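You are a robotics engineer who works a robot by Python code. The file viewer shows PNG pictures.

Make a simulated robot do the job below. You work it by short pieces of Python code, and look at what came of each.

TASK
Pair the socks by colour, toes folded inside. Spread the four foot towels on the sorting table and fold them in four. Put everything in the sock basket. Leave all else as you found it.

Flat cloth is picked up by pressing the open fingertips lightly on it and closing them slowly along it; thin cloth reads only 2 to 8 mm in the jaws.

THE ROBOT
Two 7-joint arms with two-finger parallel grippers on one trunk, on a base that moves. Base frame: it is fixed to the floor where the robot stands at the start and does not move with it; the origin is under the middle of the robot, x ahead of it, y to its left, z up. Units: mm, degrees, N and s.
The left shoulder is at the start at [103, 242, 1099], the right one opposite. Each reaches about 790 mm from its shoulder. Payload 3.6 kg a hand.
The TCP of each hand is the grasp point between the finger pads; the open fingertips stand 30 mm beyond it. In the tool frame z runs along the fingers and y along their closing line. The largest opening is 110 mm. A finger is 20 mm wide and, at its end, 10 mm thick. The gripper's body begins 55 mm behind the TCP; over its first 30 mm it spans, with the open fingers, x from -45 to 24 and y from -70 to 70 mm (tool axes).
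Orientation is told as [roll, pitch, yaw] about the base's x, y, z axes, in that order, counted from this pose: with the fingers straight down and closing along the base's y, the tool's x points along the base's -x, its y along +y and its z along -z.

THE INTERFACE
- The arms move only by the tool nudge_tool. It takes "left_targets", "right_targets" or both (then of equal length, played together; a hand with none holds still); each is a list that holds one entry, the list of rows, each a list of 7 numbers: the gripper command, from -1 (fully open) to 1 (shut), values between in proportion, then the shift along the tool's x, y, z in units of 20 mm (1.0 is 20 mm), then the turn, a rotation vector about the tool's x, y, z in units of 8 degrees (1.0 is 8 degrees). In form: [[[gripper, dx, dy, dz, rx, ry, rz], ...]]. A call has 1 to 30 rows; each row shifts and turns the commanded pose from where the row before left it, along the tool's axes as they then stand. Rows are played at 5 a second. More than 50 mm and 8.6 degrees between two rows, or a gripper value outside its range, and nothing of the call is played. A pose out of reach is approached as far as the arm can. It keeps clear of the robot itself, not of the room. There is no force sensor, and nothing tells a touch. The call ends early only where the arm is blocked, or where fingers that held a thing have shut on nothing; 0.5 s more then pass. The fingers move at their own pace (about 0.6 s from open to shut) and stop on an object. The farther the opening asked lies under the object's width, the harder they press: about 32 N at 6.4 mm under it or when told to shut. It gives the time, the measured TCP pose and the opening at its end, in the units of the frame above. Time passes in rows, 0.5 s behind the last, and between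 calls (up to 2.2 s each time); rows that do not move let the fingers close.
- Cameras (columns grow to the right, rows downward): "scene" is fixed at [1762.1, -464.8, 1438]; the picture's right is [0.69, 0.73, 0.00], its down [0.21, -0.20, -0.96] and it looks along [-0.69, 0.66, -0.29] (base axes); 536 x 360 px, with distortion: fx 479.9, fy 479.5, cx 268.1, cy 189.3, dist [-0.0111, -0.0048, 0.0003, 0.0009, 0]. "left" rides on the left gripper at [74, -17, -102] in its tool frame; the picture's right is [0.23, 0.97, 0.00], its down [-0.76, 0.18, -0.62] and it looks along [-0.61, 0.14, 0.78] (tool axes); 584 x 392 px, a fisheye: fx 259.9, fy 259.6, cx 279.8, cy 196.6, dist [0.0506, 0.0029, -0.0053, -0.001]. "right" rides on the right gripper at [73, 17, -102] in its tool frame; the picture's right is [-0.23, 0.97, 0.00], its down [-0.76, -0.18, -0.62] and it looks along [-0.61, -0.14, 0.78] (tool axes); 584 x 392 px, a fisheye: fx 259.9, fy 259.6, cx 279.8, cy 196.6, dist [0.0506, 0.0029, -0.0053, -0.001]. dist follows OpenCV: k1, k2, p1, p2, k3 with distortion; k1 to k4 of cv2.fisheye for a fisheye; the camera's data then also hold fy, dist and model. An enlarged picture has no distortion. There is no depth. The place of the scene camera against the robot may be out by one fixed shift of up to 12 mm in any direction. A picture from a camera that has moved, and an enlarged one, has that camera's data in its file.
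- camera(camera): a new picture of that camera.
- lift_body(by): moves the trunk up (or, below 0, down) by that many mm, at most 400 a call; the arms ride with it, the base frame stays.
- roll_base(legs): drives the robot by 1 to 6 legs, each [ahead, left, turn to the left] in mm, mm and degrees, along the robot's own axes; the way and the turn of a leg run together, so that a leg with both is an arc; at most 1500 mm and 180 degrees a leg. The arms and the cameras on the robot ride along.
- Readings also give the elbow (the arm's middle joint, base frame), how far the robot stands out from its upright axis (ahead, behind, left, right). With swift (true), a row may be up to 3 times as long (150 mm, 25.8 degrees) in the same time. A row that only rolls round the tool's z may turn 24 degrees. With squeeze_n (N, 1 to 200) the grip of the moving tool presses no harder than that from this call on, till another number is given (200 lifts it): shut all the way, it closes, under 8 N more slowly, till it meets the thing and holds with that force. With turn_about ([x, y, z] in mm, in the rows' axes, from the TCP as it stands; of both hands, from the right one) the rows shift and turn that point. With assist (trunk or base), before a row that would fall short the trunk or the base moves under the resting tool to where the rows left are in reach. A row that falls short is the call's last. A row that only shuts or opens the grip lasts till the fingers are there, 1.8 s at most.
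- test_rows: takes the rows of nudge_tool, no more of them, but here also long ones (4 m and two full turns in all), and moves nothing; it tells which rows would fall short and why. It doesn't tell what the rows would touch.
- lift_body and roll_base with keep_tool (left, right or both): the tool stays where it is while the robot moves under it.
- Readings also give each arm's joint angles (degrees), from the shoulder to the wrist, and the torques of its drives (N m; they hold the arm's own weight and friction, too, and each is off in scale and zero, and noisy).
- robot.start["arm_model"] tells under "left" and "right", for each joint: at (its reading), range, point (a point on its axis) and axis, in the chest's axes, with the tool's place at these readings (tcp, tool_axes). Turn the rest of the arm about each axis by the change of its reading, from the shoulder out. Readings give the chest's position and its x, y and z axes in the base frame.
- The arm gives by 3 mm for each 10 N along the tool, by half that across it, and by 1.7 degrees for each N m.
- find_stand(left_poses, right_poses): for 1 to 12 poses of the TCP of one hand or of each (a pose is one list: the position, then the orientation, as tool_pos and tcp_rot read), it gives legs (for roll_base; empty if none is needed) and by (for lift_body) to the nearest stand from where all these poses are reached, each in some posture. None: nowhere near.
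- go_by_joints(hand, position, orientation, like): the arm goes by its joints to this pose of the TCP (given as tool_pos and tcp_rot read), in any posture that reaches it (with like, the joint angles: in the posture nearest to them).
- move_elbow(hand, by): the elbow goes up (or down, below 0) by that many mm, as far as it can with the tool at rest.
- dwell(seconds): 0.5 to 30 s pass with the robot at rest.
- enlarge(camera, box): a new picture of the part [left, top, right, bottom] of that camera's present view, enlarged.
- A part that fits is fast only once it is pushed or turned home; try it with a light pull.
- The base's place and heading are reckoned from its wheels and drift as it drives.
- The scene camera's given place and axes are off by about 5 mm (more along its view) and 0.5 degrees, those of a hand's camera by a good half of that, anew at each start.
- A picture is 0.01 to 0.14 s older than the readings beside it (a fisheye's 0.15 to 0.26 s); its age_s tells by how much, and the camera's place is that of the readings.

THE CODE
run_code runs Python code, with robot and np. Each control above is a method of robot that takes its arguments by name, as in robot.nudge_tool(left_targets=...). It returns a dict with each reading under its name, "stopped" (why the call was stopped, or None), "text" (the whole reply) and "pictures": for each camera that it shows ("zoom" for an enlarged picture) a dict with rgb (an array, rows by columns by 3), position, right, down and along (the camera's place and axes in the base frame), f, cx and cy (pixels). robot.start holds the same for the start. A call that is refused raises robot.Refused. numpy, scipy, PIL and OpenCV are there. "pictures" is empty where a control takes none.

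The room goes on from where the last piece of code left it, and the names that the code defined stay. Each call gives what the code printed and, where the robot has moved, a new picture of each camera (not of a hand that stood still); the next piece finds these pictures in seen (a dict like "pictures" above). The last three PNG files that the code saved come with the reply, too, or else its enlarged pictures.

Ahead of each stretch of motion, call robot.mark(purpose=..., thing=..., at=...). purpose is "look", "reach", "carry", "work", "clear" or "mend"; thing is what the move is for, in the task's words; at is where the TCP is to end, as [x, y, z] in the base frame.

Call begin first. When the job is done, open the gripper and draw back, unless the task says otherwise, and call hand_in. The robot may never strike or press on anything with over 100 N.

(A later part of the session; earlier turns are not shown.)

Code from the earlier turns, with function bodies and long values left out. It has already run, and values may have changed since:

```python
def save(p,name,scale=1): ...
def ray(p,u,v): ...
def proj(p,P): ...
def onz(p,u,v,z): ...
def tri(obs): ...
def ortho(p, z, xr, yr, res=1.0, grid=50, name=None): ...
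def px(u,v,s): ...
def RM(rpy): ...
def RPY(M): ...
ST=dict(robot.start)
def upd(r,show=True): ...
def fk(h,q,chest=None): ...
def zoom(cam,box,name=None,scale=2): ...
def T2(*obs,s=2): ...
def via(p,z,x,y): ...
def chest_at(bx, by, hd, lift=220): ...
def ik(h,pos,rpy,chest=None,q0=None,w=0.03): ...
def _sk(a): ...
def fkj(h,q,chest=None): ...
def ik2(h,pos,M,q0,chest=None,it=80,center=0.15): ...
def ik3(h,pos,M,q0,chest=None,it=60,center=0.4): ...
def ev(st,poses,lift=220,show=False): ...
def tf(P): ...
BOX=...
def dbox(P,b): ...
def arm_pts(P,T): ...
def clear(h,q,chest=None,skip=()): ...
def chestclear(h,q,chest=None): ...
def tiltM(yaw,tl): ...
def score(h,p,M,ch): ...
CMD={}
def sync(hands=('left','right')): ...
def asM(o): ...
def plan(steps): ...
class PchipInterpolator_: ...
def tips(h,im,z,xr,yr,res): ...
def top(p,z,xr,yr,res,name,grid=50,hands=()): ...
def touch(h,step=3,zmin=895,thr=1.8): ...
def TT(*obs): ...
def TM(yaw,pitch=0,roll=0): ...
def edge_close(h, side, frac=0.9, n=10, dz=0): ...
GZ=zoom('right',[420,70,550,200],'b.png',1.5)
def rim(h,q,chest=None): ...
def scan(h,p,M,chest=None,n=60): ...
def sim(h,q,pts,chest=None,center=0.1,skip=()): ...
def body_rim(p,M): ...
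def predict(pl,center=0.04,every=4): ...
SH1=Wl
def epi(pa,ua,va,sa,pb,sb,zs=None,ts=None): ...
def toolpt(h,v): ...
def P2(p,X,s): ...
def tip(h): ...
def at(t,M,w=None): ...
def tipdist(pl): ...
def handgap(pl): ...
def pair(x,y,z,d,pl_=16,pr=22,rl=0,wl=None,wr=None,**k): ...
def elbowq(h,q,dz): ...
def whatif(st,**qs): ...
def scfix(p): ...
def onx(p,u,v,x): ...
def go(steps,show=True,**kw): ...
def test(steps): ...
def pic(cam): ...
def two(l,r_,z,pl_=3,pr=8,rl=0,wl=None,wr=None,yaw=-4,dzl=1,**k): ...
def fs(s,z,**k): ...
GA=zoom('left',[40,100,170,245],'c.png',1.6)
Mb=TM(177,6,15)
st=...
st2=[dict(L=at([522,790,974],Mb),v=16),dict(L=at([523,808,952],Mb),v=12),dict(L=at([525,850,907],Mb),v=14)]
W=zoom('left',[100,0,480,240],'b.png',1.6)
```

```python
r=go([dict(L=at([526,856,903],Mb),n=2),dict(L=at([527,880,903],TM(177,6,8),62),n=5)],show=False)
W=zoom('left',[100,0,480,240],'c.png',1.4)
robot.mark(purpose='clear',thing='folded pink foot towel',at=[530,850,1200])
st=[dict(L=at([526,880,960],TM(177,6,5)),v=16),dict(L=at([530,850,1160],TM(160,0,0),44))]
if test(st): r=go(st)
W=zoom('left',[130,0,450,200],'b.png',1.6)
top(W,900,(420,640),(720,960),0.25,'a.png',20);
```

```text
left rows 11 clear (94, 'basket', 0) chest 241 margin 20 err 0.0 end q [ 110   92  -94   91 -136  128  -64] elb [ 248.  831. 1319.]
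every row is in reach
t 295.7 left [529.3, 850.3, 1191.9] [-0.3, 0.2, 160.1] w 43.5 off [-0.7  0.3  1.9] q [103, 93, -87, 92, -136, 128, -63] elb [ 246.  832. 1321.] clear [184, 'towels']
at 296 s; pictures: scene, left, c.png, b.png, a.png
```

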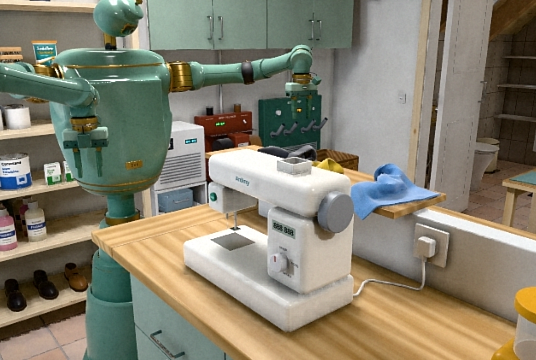

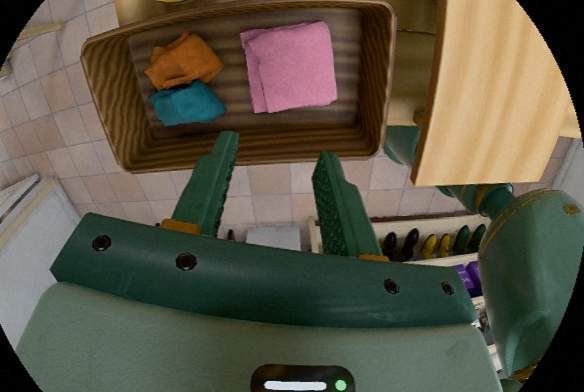

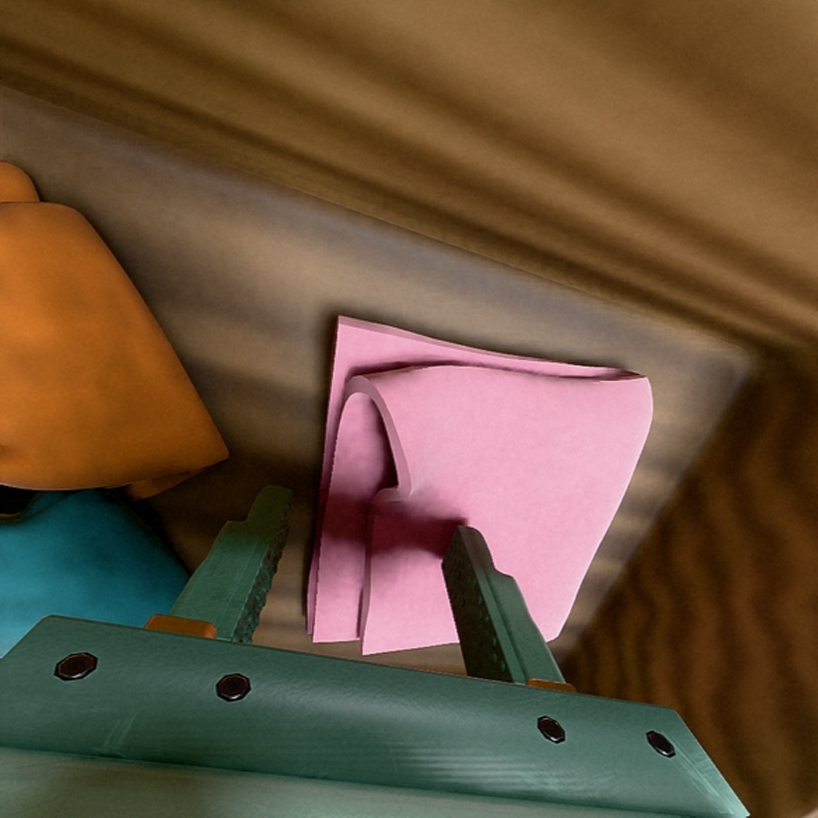

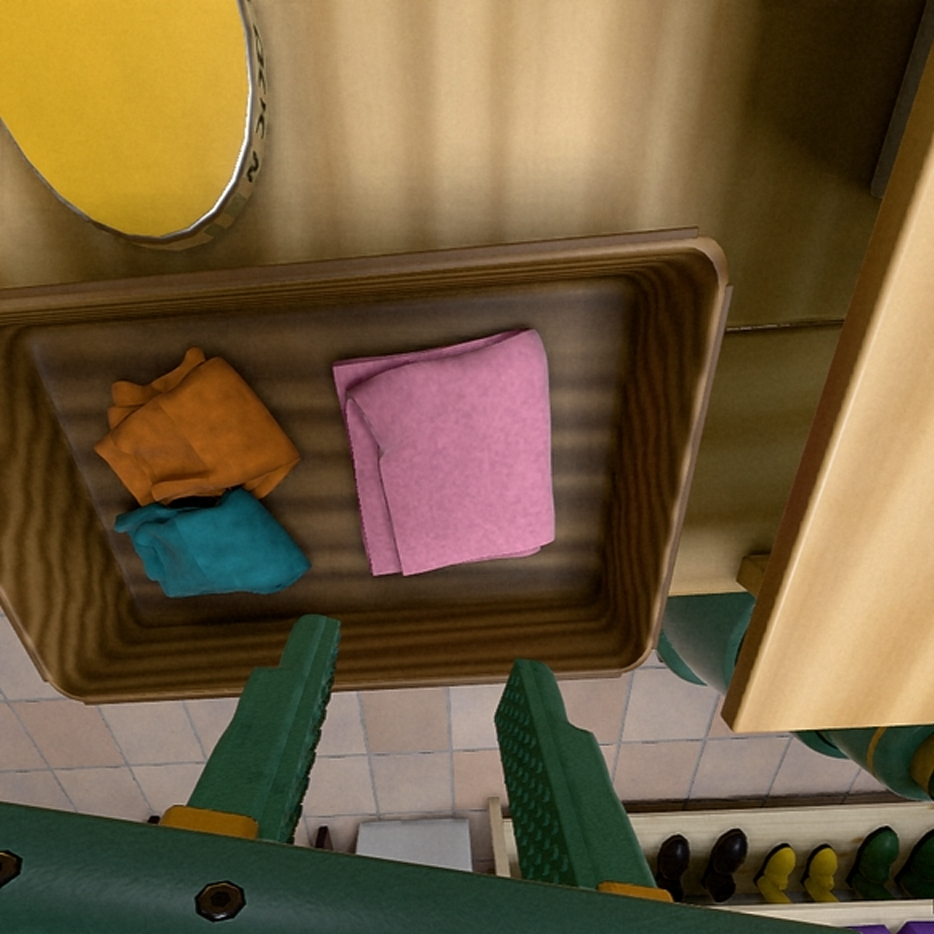

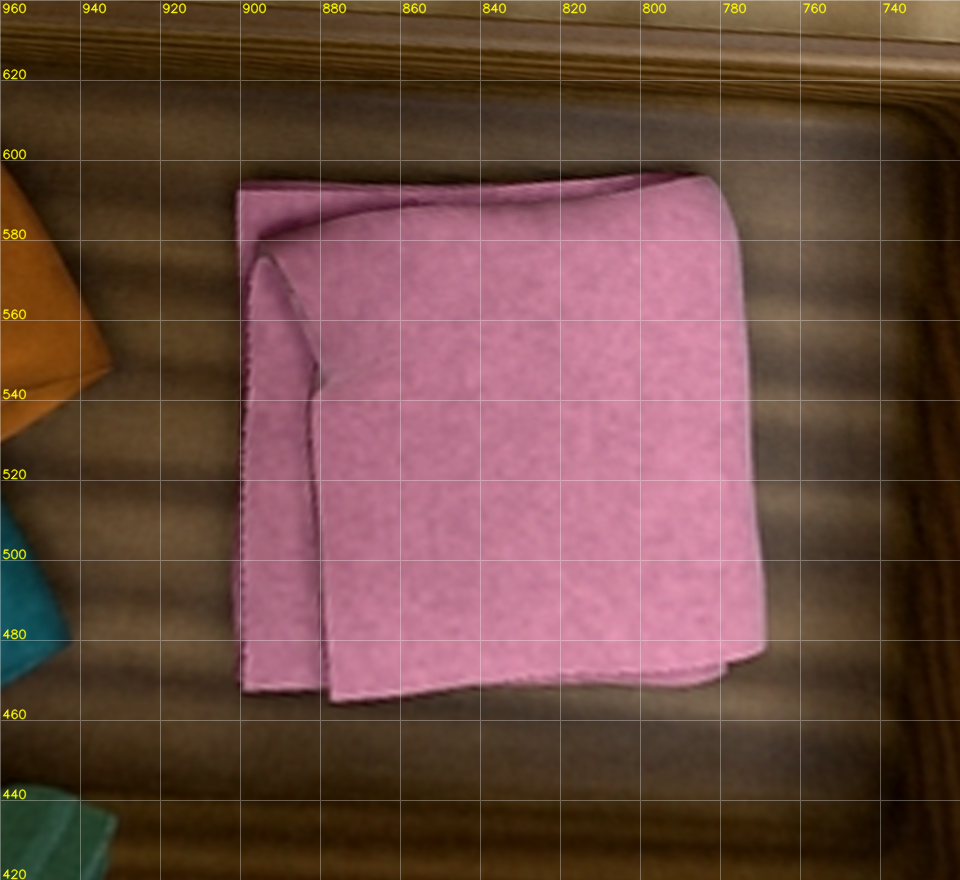

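```python
S=pic('scene');save(S,'s.png',2)
save(GA,'ga.png',1.6);save(SH1,'sh1.png',1.6)
print(GA['position'],SH1['position'])
```

```text
[ 530.1  366.9 1321.3] [ 577.9  169.1 1345.8]
at 296 s; pictures: s.png, ga.png, sh1.png
```

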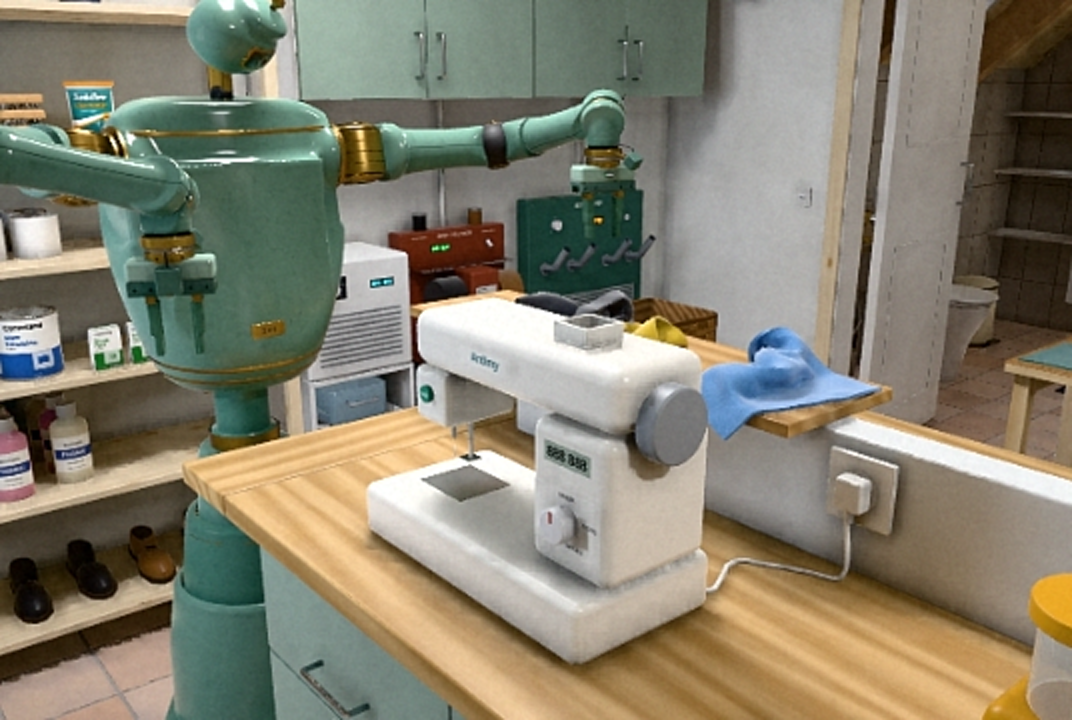

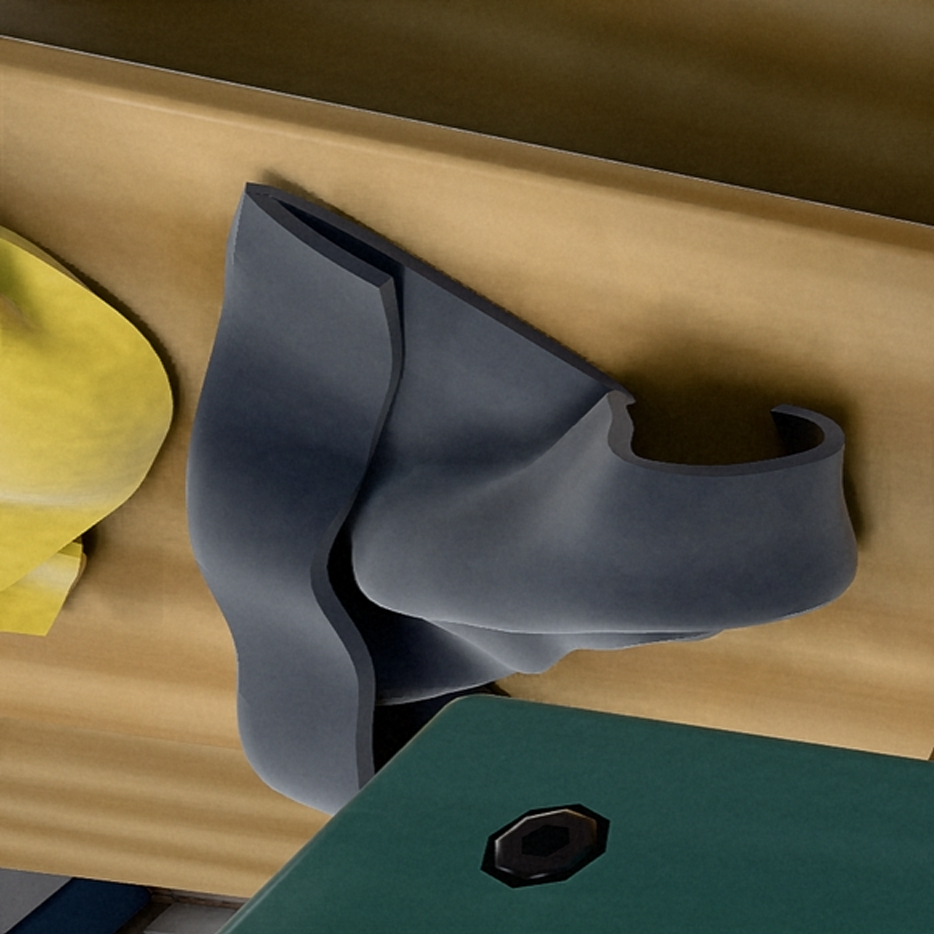

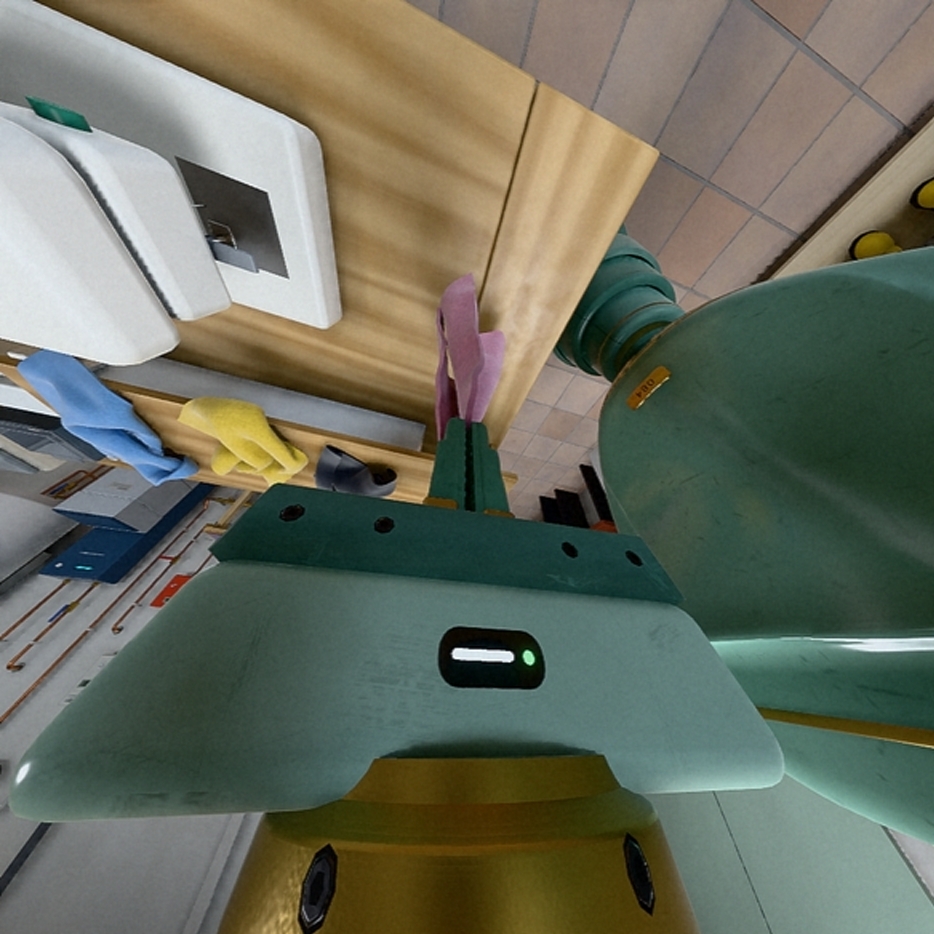

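```python
L=pic('left');save(L,'l.png',1.6);R=pic('right');save(R,'r.png',1.6)
print(proj(L,[[750,580,1090],[900,540,1090]]),proj(R,[[750,580,1090],[900,540,1090]]))
save(GZ,'gz.png',1.5);print(GZ['position'])
```

```text
[[   545.70855597    -91.14671803]
 [  7664.16400532 -10484.10127689]] [[674.21444194  82.32631989]
 [661.31775907 162.896585  ]]
[ 564.6  205.3 1246.3]
at 296 s; pictures: l.png, r.png, gz.png
```

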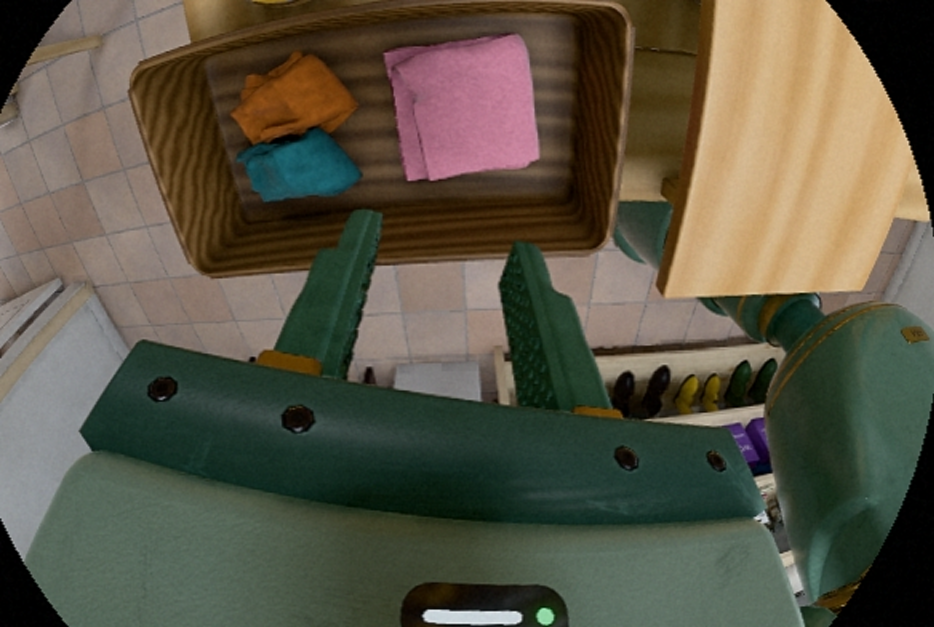

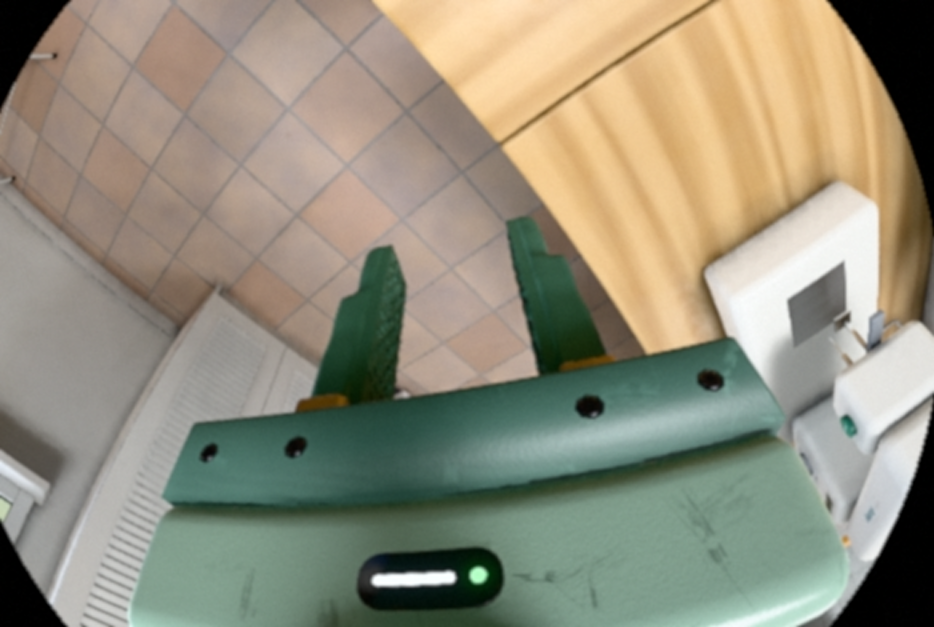

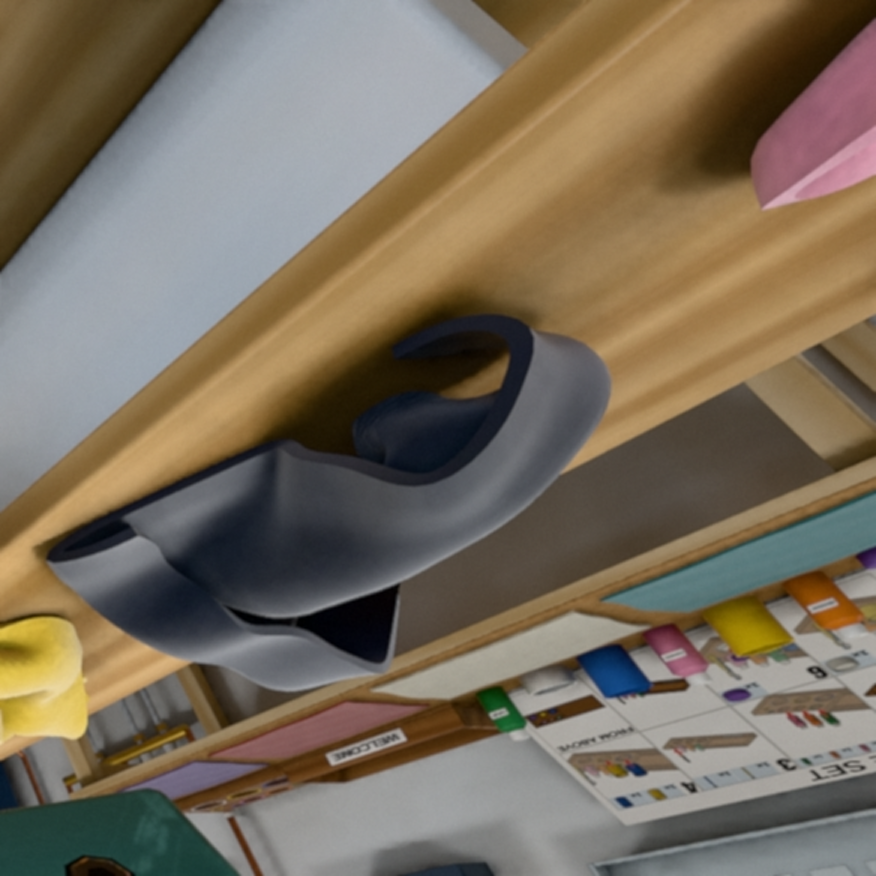

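```python
print('fold end',TT((GA,247,186,1.6),(GZ,50,555,1.5)))
print('flap corner',TT((GA,388,282,1.6),(GZ,125,520,1.5)))
print('kink',TT((GA,610,392,1.6),(GZ,285,442,1.5)))
print('curl corner',TT((GA,775,410,1.6),(GZ,395,352,1.5)))
print('flap edge',TT((GA,320,570,1.6),(GZ,235,615,1.5)),TT((GA,365,690,1.6),(GZ,310,628,1.5)))
top(GA,1080,(620,920),(450,720),0.33,'t.png')
print(ST['left_joint angles'],ST['left_elbow'])
```

```text
fold end (array([ 771.8,  482.8, 1070.3]), [5.2, 5.2])
flap corner (array([ 753.1,  503.3, 1066.5]), [5.4, 5.4])
kink (array([ 707.9,  523.9, 1068.6]), [5.5, 5.5])
curl corner (array([ 673.1,  526.9, 1062.8]), [3.7, 3.7])
flap edge (array([ 773.4,  569.7, 1096.7]), [6.1, 6.1]) (array([ 769.8,  602.4, 1105. ]), [6.4, 6.4])
[102.8, 92.6, -87.2, 91.6, -135.9, 127.8, -63.2] [245.9, 832.0, 1321.0]
at 296 s; pictures: t.png
```

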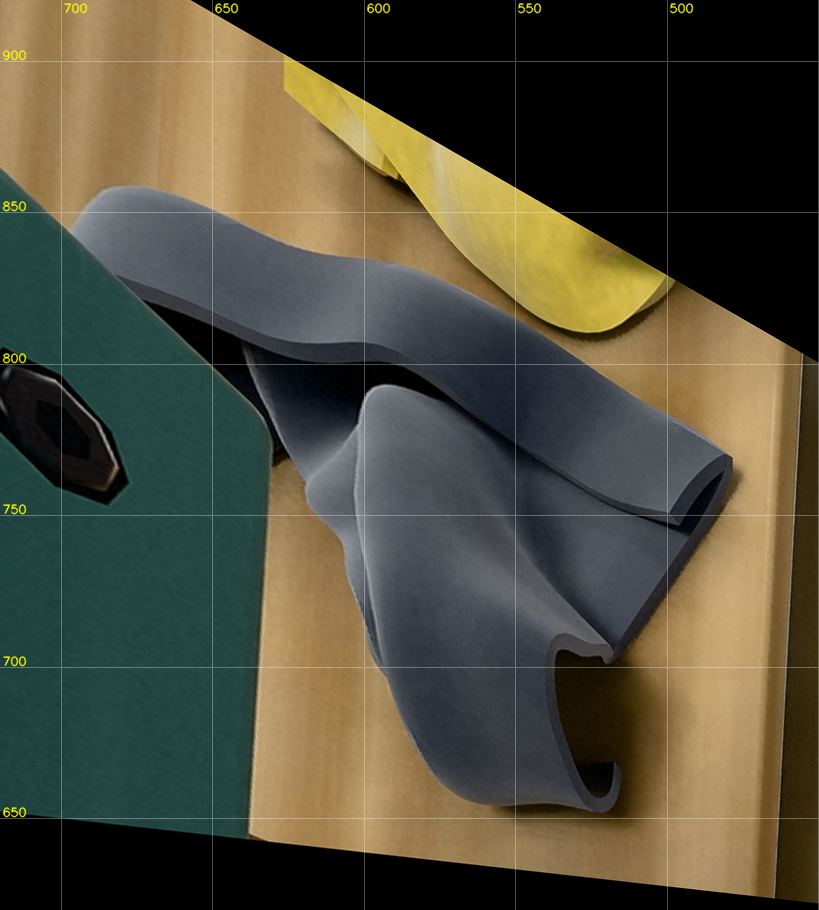

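```python
BOX['towels']=([400,425,1070],[830,645,1135])
st=[dict(L=((655,650,1215),TM(105,5,0),44),v=36)]
if test(st):
    robot.mark(purpose='reach',thing='grey foot towel',at=[700,596,1100])
    go(st)
    G1=zoom('left',[100,0,480,260],'g1.png',1.6);G1w=zoom('left',[380,150,584,392]);L1=pic('left');save(L1,'l.png',1.6)
```

```text
left rows 8 clear (172, 'towels', 8) chest 231 margin 28 err 0.0 end q [ 103   64  -87   89 -124  121  -87] elb [ 390.  777. 1345.]
every row is in reach
t 297.9 left [653.2, 650.6, 1217.5] [-0.4, 5.0, 104.9] w 43.5 off [-1.8  0.6  2.5] q [106, 64, -92, 90, -121, 119, -86] elb [ 386.  778. 1353.] clear [176, 'towels']
at 298 s; pictures: scene, left, g1.png, l.png
```

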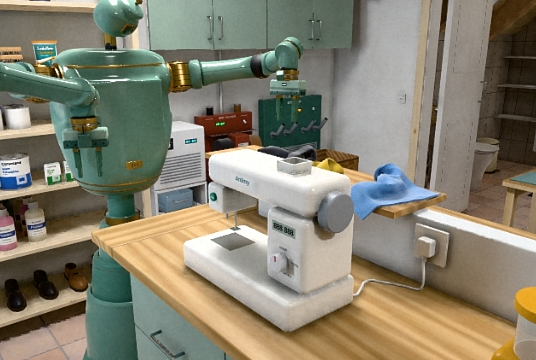

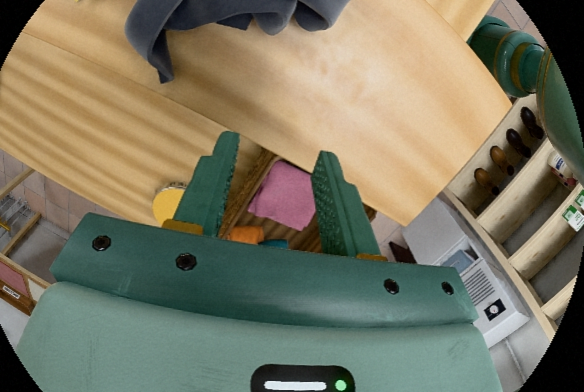

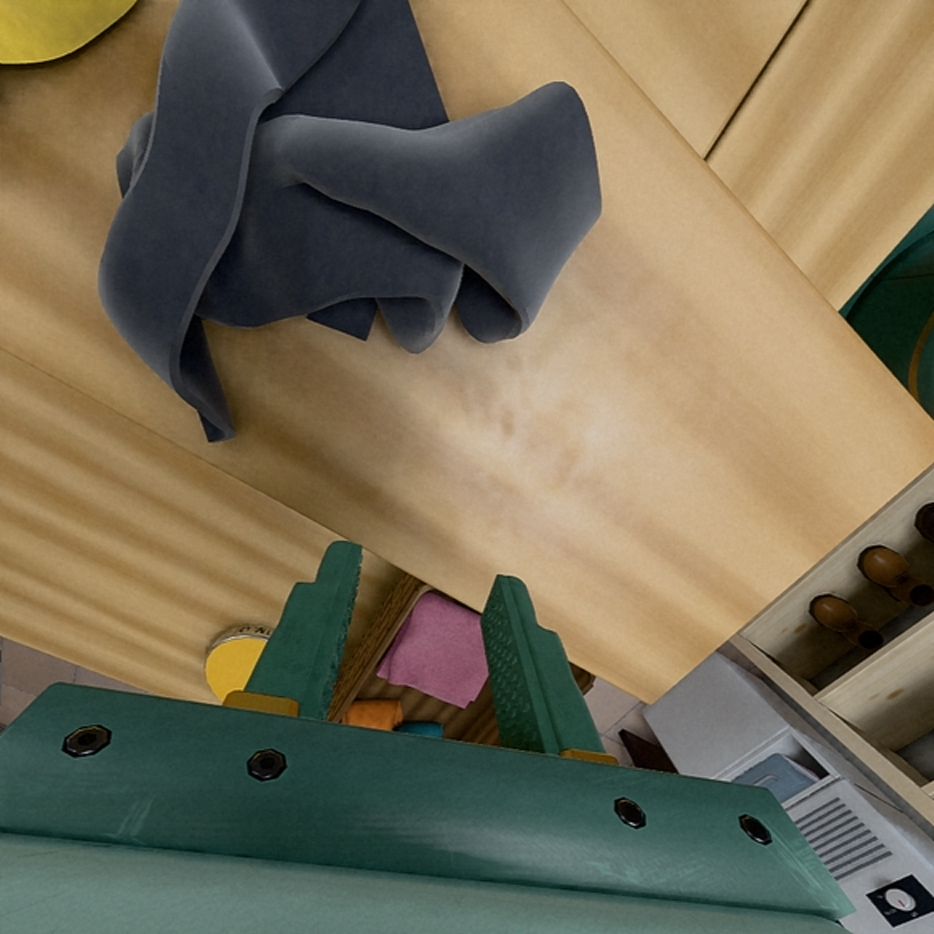

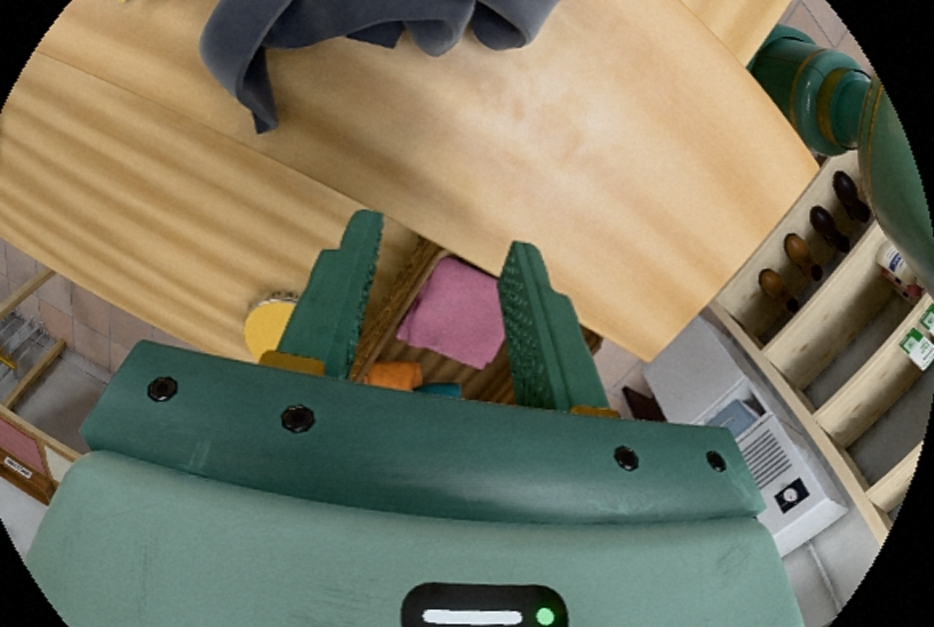

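```python
top(G1w,1070,(600,920),(430,720),0.33,'t.png')
G2=zoom('left',[110,10,220,100],'g2.png',1.5)
print(G1['position'])
for u,v in [(207,440),(232,435),(365,338),(310,318),(175,385)]: print((u,v),onz(G1,*px(u,v,1.6),1069).round(1),onz(G1,*px(u,v,1.6),1085).round(1))
```

```text
[ 686.   592.7 1324.4]
(207, 440) [ 773.2  676.  1069. ] [ 767.8  670.8 1085. ]
(232, 435) [ 762.   667.3 1069. ] [ 757.2  662.6 1085. ]
(365, 338) [ 715.9  595.2 1069. ] [ 714.  595. 1085.]
(310, 318) [ 741.8  600.4 1069. ] [ 738.3  599.9 1085. ]
(175, 385) [ 792.9  658.  1069. ] [ 786.2  653.9 1085. ]
at 298 s; pictures: t.png, g2.png
```

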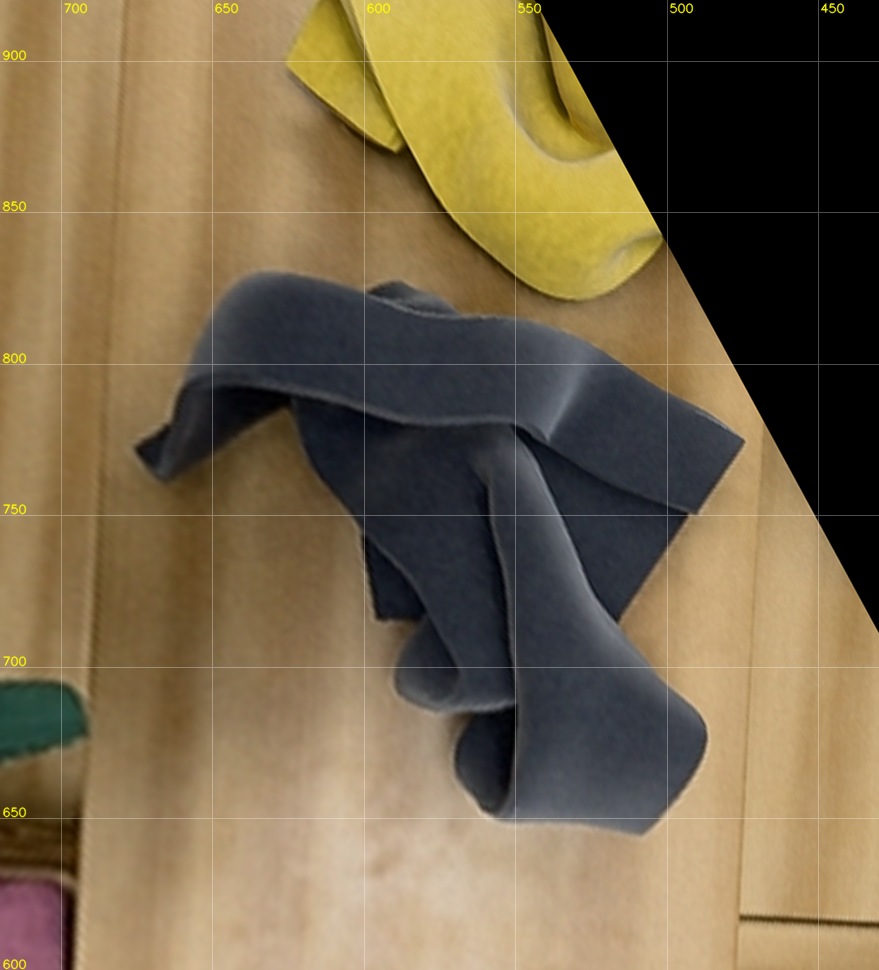

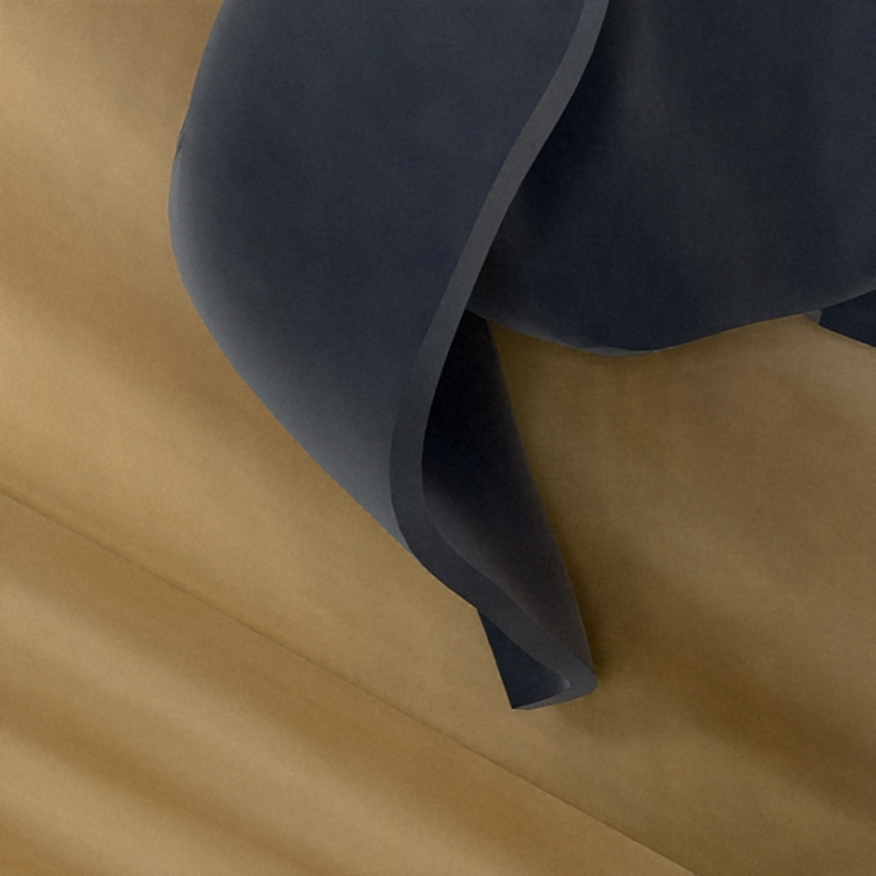

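```python
q0=np.array(ST['left_joint angles'])
for yaw,p_,r_ in [(120,0,0),(120,10,-5),(125,15,-4),(130,15,-3),(135,18,0),(125,10,-10),(130,20,-4)]:
    M=TM(yaw,p_,r_);p=at([764,664,1071],M)[0]
    q,e,mg,P=ik3('left',p,M,q0,it=60,center=0.02)
    print(yaw,p_,r_,'err',round(e,1),'mg',round(mg),q.round().astype(int),np.linalg.norm(P[5]-P[1]).round(),P[3].round())
```

```text
120 0 0 err 0.0 mg 43 [  92   41  -93   49 -121  104  -82] 570.0 [ 476.  690. 1309.]
120 10 -5 err 0.0 mg 47 [  88   51  -86   63 -117   93  -73] 543.0 [ 443.  732. 1298.]
125 15 -4 err 0.0 mg 51 [  86   54  -83   64 -113   89  -68] 539.0 [ 432.  742. 1292.]
130 15 -3 err 0.0 mg 50 [  85   54  -83   65 -114   89  -63] 538.0 [ 432.  742. 1292.]
135 18 0 err 0.0 mg 53 [  84   55  -81   64 -111   88  -60] 540.0 [ 429.  746. 1288.]
125 10 -10 err 0.0 mg 42 [  87   54  -86   71 -122   88  -60] 522.0 [ 431.  744. 1296.]
130 20 -4 err 0.0 mg 53 [  83   57  -80   69 -111   83  -60] 529.0 [ 418.  755. 1286.]
at 298 s; pictures: none, as the robot has not moved
```

```python
Mg=TM(120,5,-2)
st=[dict(L=at([748,668,1150],Mg,44),v=34),dict(L=at([763,665,1088],Mg,44),v=22)]
if test(st):
    robot.mark(purpose='reach',thing='corner of the grey foot towel',at=[763,665,1099])
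    go(st)
    G3=zoom('left',[170,40,400,230],'g3.png',1.5)
    top(G3,1069,(700,840),(600,730),0.16,'t.png',grid=20,hands=('left',))
```

```text
left rows 6 clear (42, 'towels', 6) chest 214 margin 42 err 0.0 end q [  92   47  -89   56 -120  102  -79] elb [ 460.  713. 1311.]
every row is in reach
t 299.7 left [760.3, 667.5, 1120.9] [-2.4, 5.0, 119.8] w 43.5 off [-0.5  0.8  3. ] q [92, 47, -89, 58, -120, 102, -78] elb [ 458.  716. 1312.] clear [46, 'towels']
at 300 s; pictures: scene, left, g3.png, t.png
```

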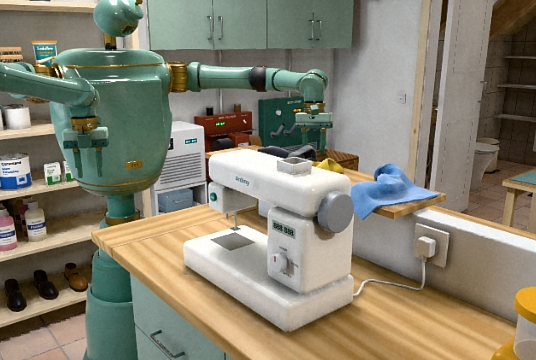

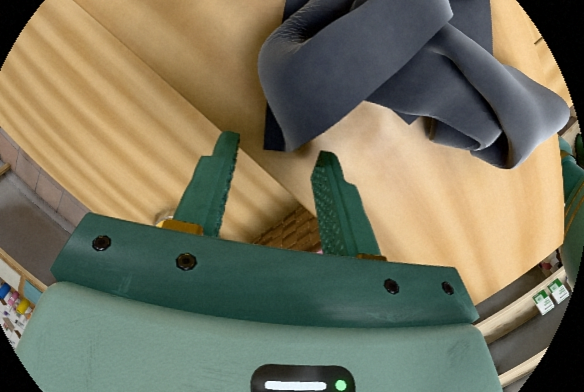

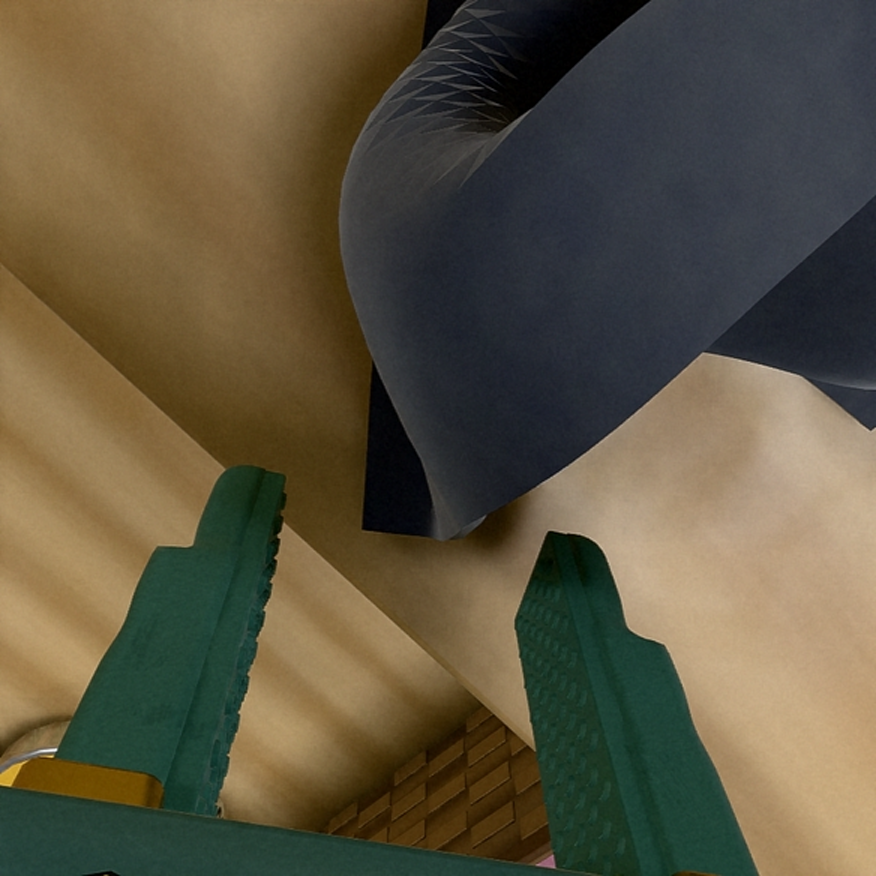

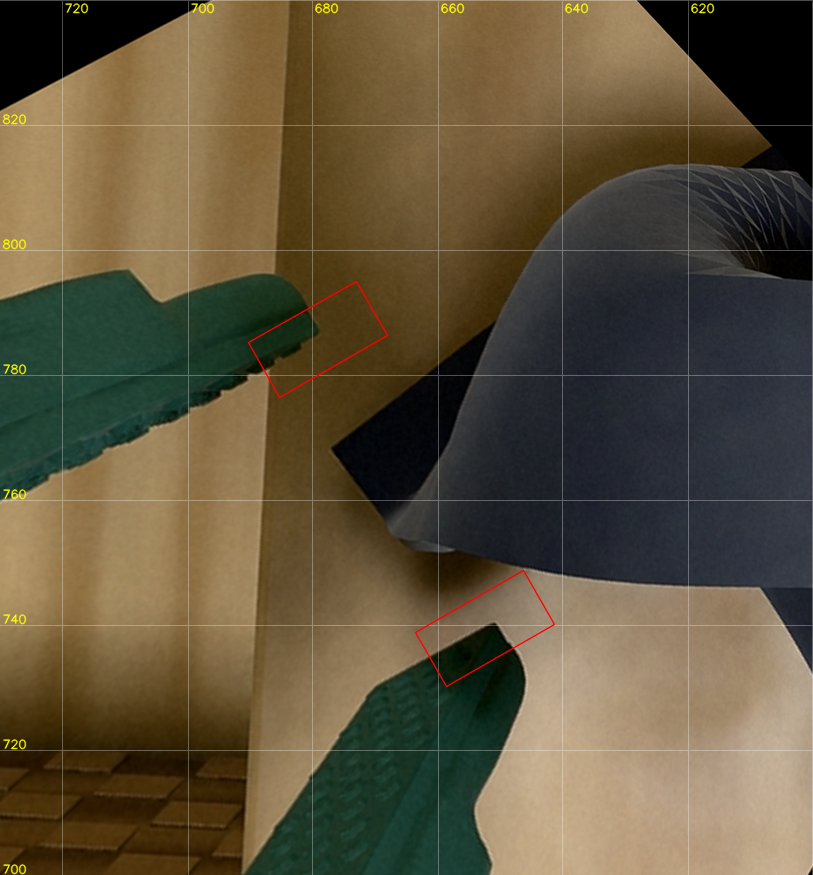

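```python
go([dict(L=at([761.5,664,1070.5],Mg,44),v=10)])
touch('left',step=2,zmin=1094,thr=1.3)
```

```text
t 300.5 left [759.3, 666.5, 1102.9] [-2.5, 5.0, 119.8] w 43.5 off [0.  0.8 2.5] q [90, 48, -88, 58, -120, 99, -77] elb [ 457.  717. 1304.] clear [32, 'towels']
1098.4 [759.3, 666.7, 1101.1] 2.7 [12.05, 0.02, 5.0, -0.34] None
1096.4 [758.9, 666.5, 1099.5] 3.1 [12.18, -0.05, 4.75, -0.28] None
1094.4 [759.2, 666.7, 1098.2] 3.8 [12.32, -0.09, 4.58, -0.62] None
at 302 s; pictures: scene, left
```

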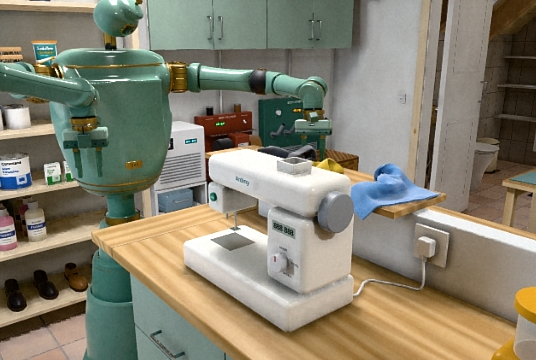

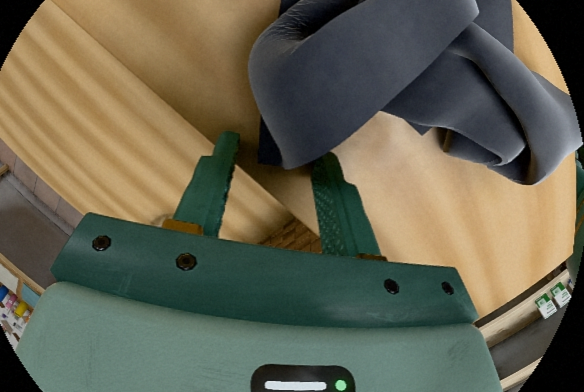

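```python
go([dict(L=(CMD['left']['p']+[0,0,-0.5],None,0),n=8),dict(L=(None,None,0),n=1)])
G4=zoom('left',[200,70,380,230],'g4.png',1.5)
```

```text
t 306.1 left [758.7, 666.2, 1097.2] [-2.2, 5.3, 119.8] w 3.0 off [-0.6  0.5  3.3] q [89, 48, -88, 58, -120, 99, -77] elb [ 457.  717. 1301.] clear [27, 'towels']
at 306 s; pictures: scene, left, g4.png
```

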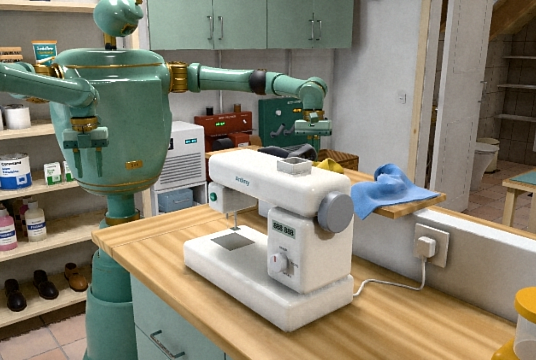

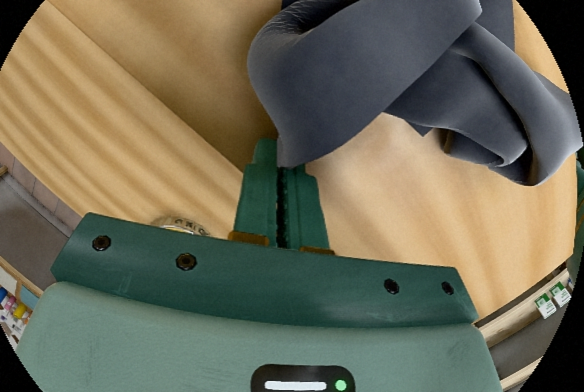

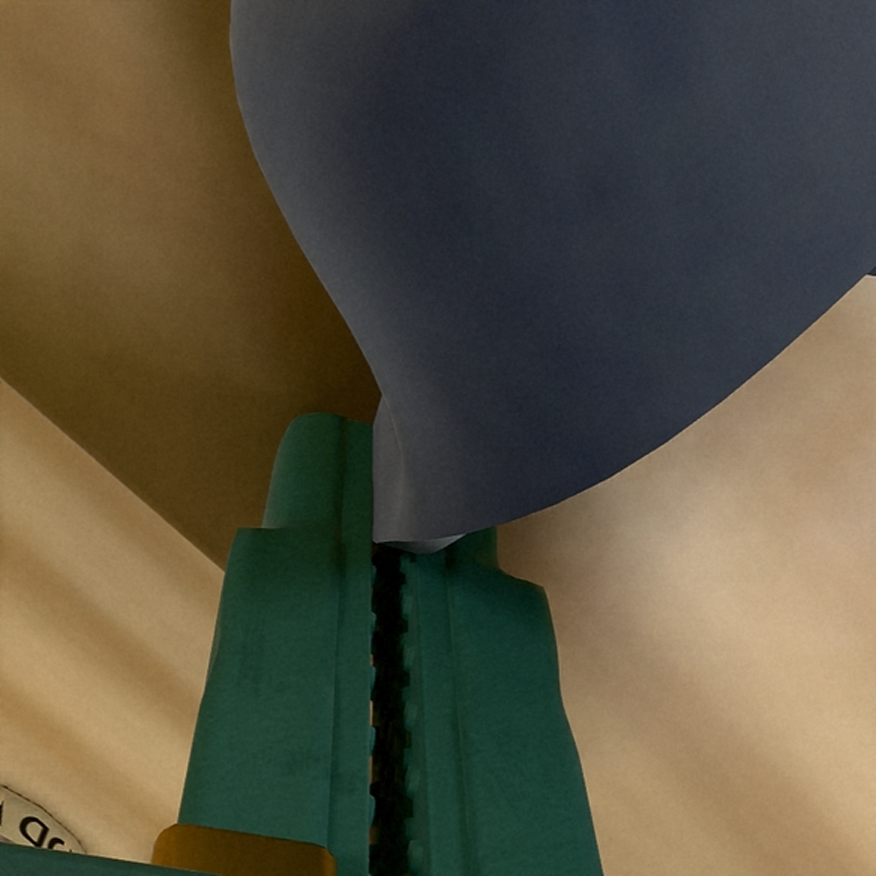

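```python
st=[dict(L=at([745,645,1150],TM(118,3,0)),R=at([498,42,1085],TM(-45,5,0),38),v=28),
    dict(L=at([670,530,1320],TM(108,0,0)),R=at([480,60,1080],TM(-85,25,0),36),v=38),
    dict(L=at([590,350,1320],TM(96,-5,0)),R=at([465,90,1070],TM(-112,48,0),34),v=38),
    dict(L=at([565,270,1240],TM(90,-8,0)),R=at([460,105,1065],TM(-120,55,0),34),v=24)]
if test(st):
    robot.mark(purpose='carry',thing='grey foot towel',at=[565,266,1270])
    go(st)
    H1=zoom('scene',[130,80,290,260],'h1.png',1.5)
    HL=pic('left');HR=pic('right');save(HR,'hr.png',1.7);HLz=zoom('left',[160,20,400,220],'hl.png',1.5)
```

```text
left rows 21 clear (23, 'towels', 0) chest 126 margin 26 err 0.0 end q [ 112    9  -87   88 -121  131  -54] elb [ 510.  521. 1417.]
right rows 21 clear (210, 'table', 21) chest 102 margin 0 err 2.2 end q [  80   85 -111  144 -124   19   -5] elb [ 217. -274. 1294.]
every row is in reach
t 311.4 left [563.2, 267.0, 1270.4] [-0.5, -8.2, 90.0] w 3.0 off [-1.8  1.2  0.7] q [111, 9, -86, 89, -123, 133, -54] elb [ 511.  522. 1415.] clear [235, 'head']
t 311.4 right [449.8, 82.9, 1082.0] [-0.4, 55.0, -120.0] w 34.3 off [ 2.1 -0.8 -0.2] q [79, 85, -110, 144, -123, 19, -5] elb [ 218. -274. 1295.] clear [211, 'table']
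at 312 s; pictures: scene, right, left, h1.png, hr.png, hl.png
```

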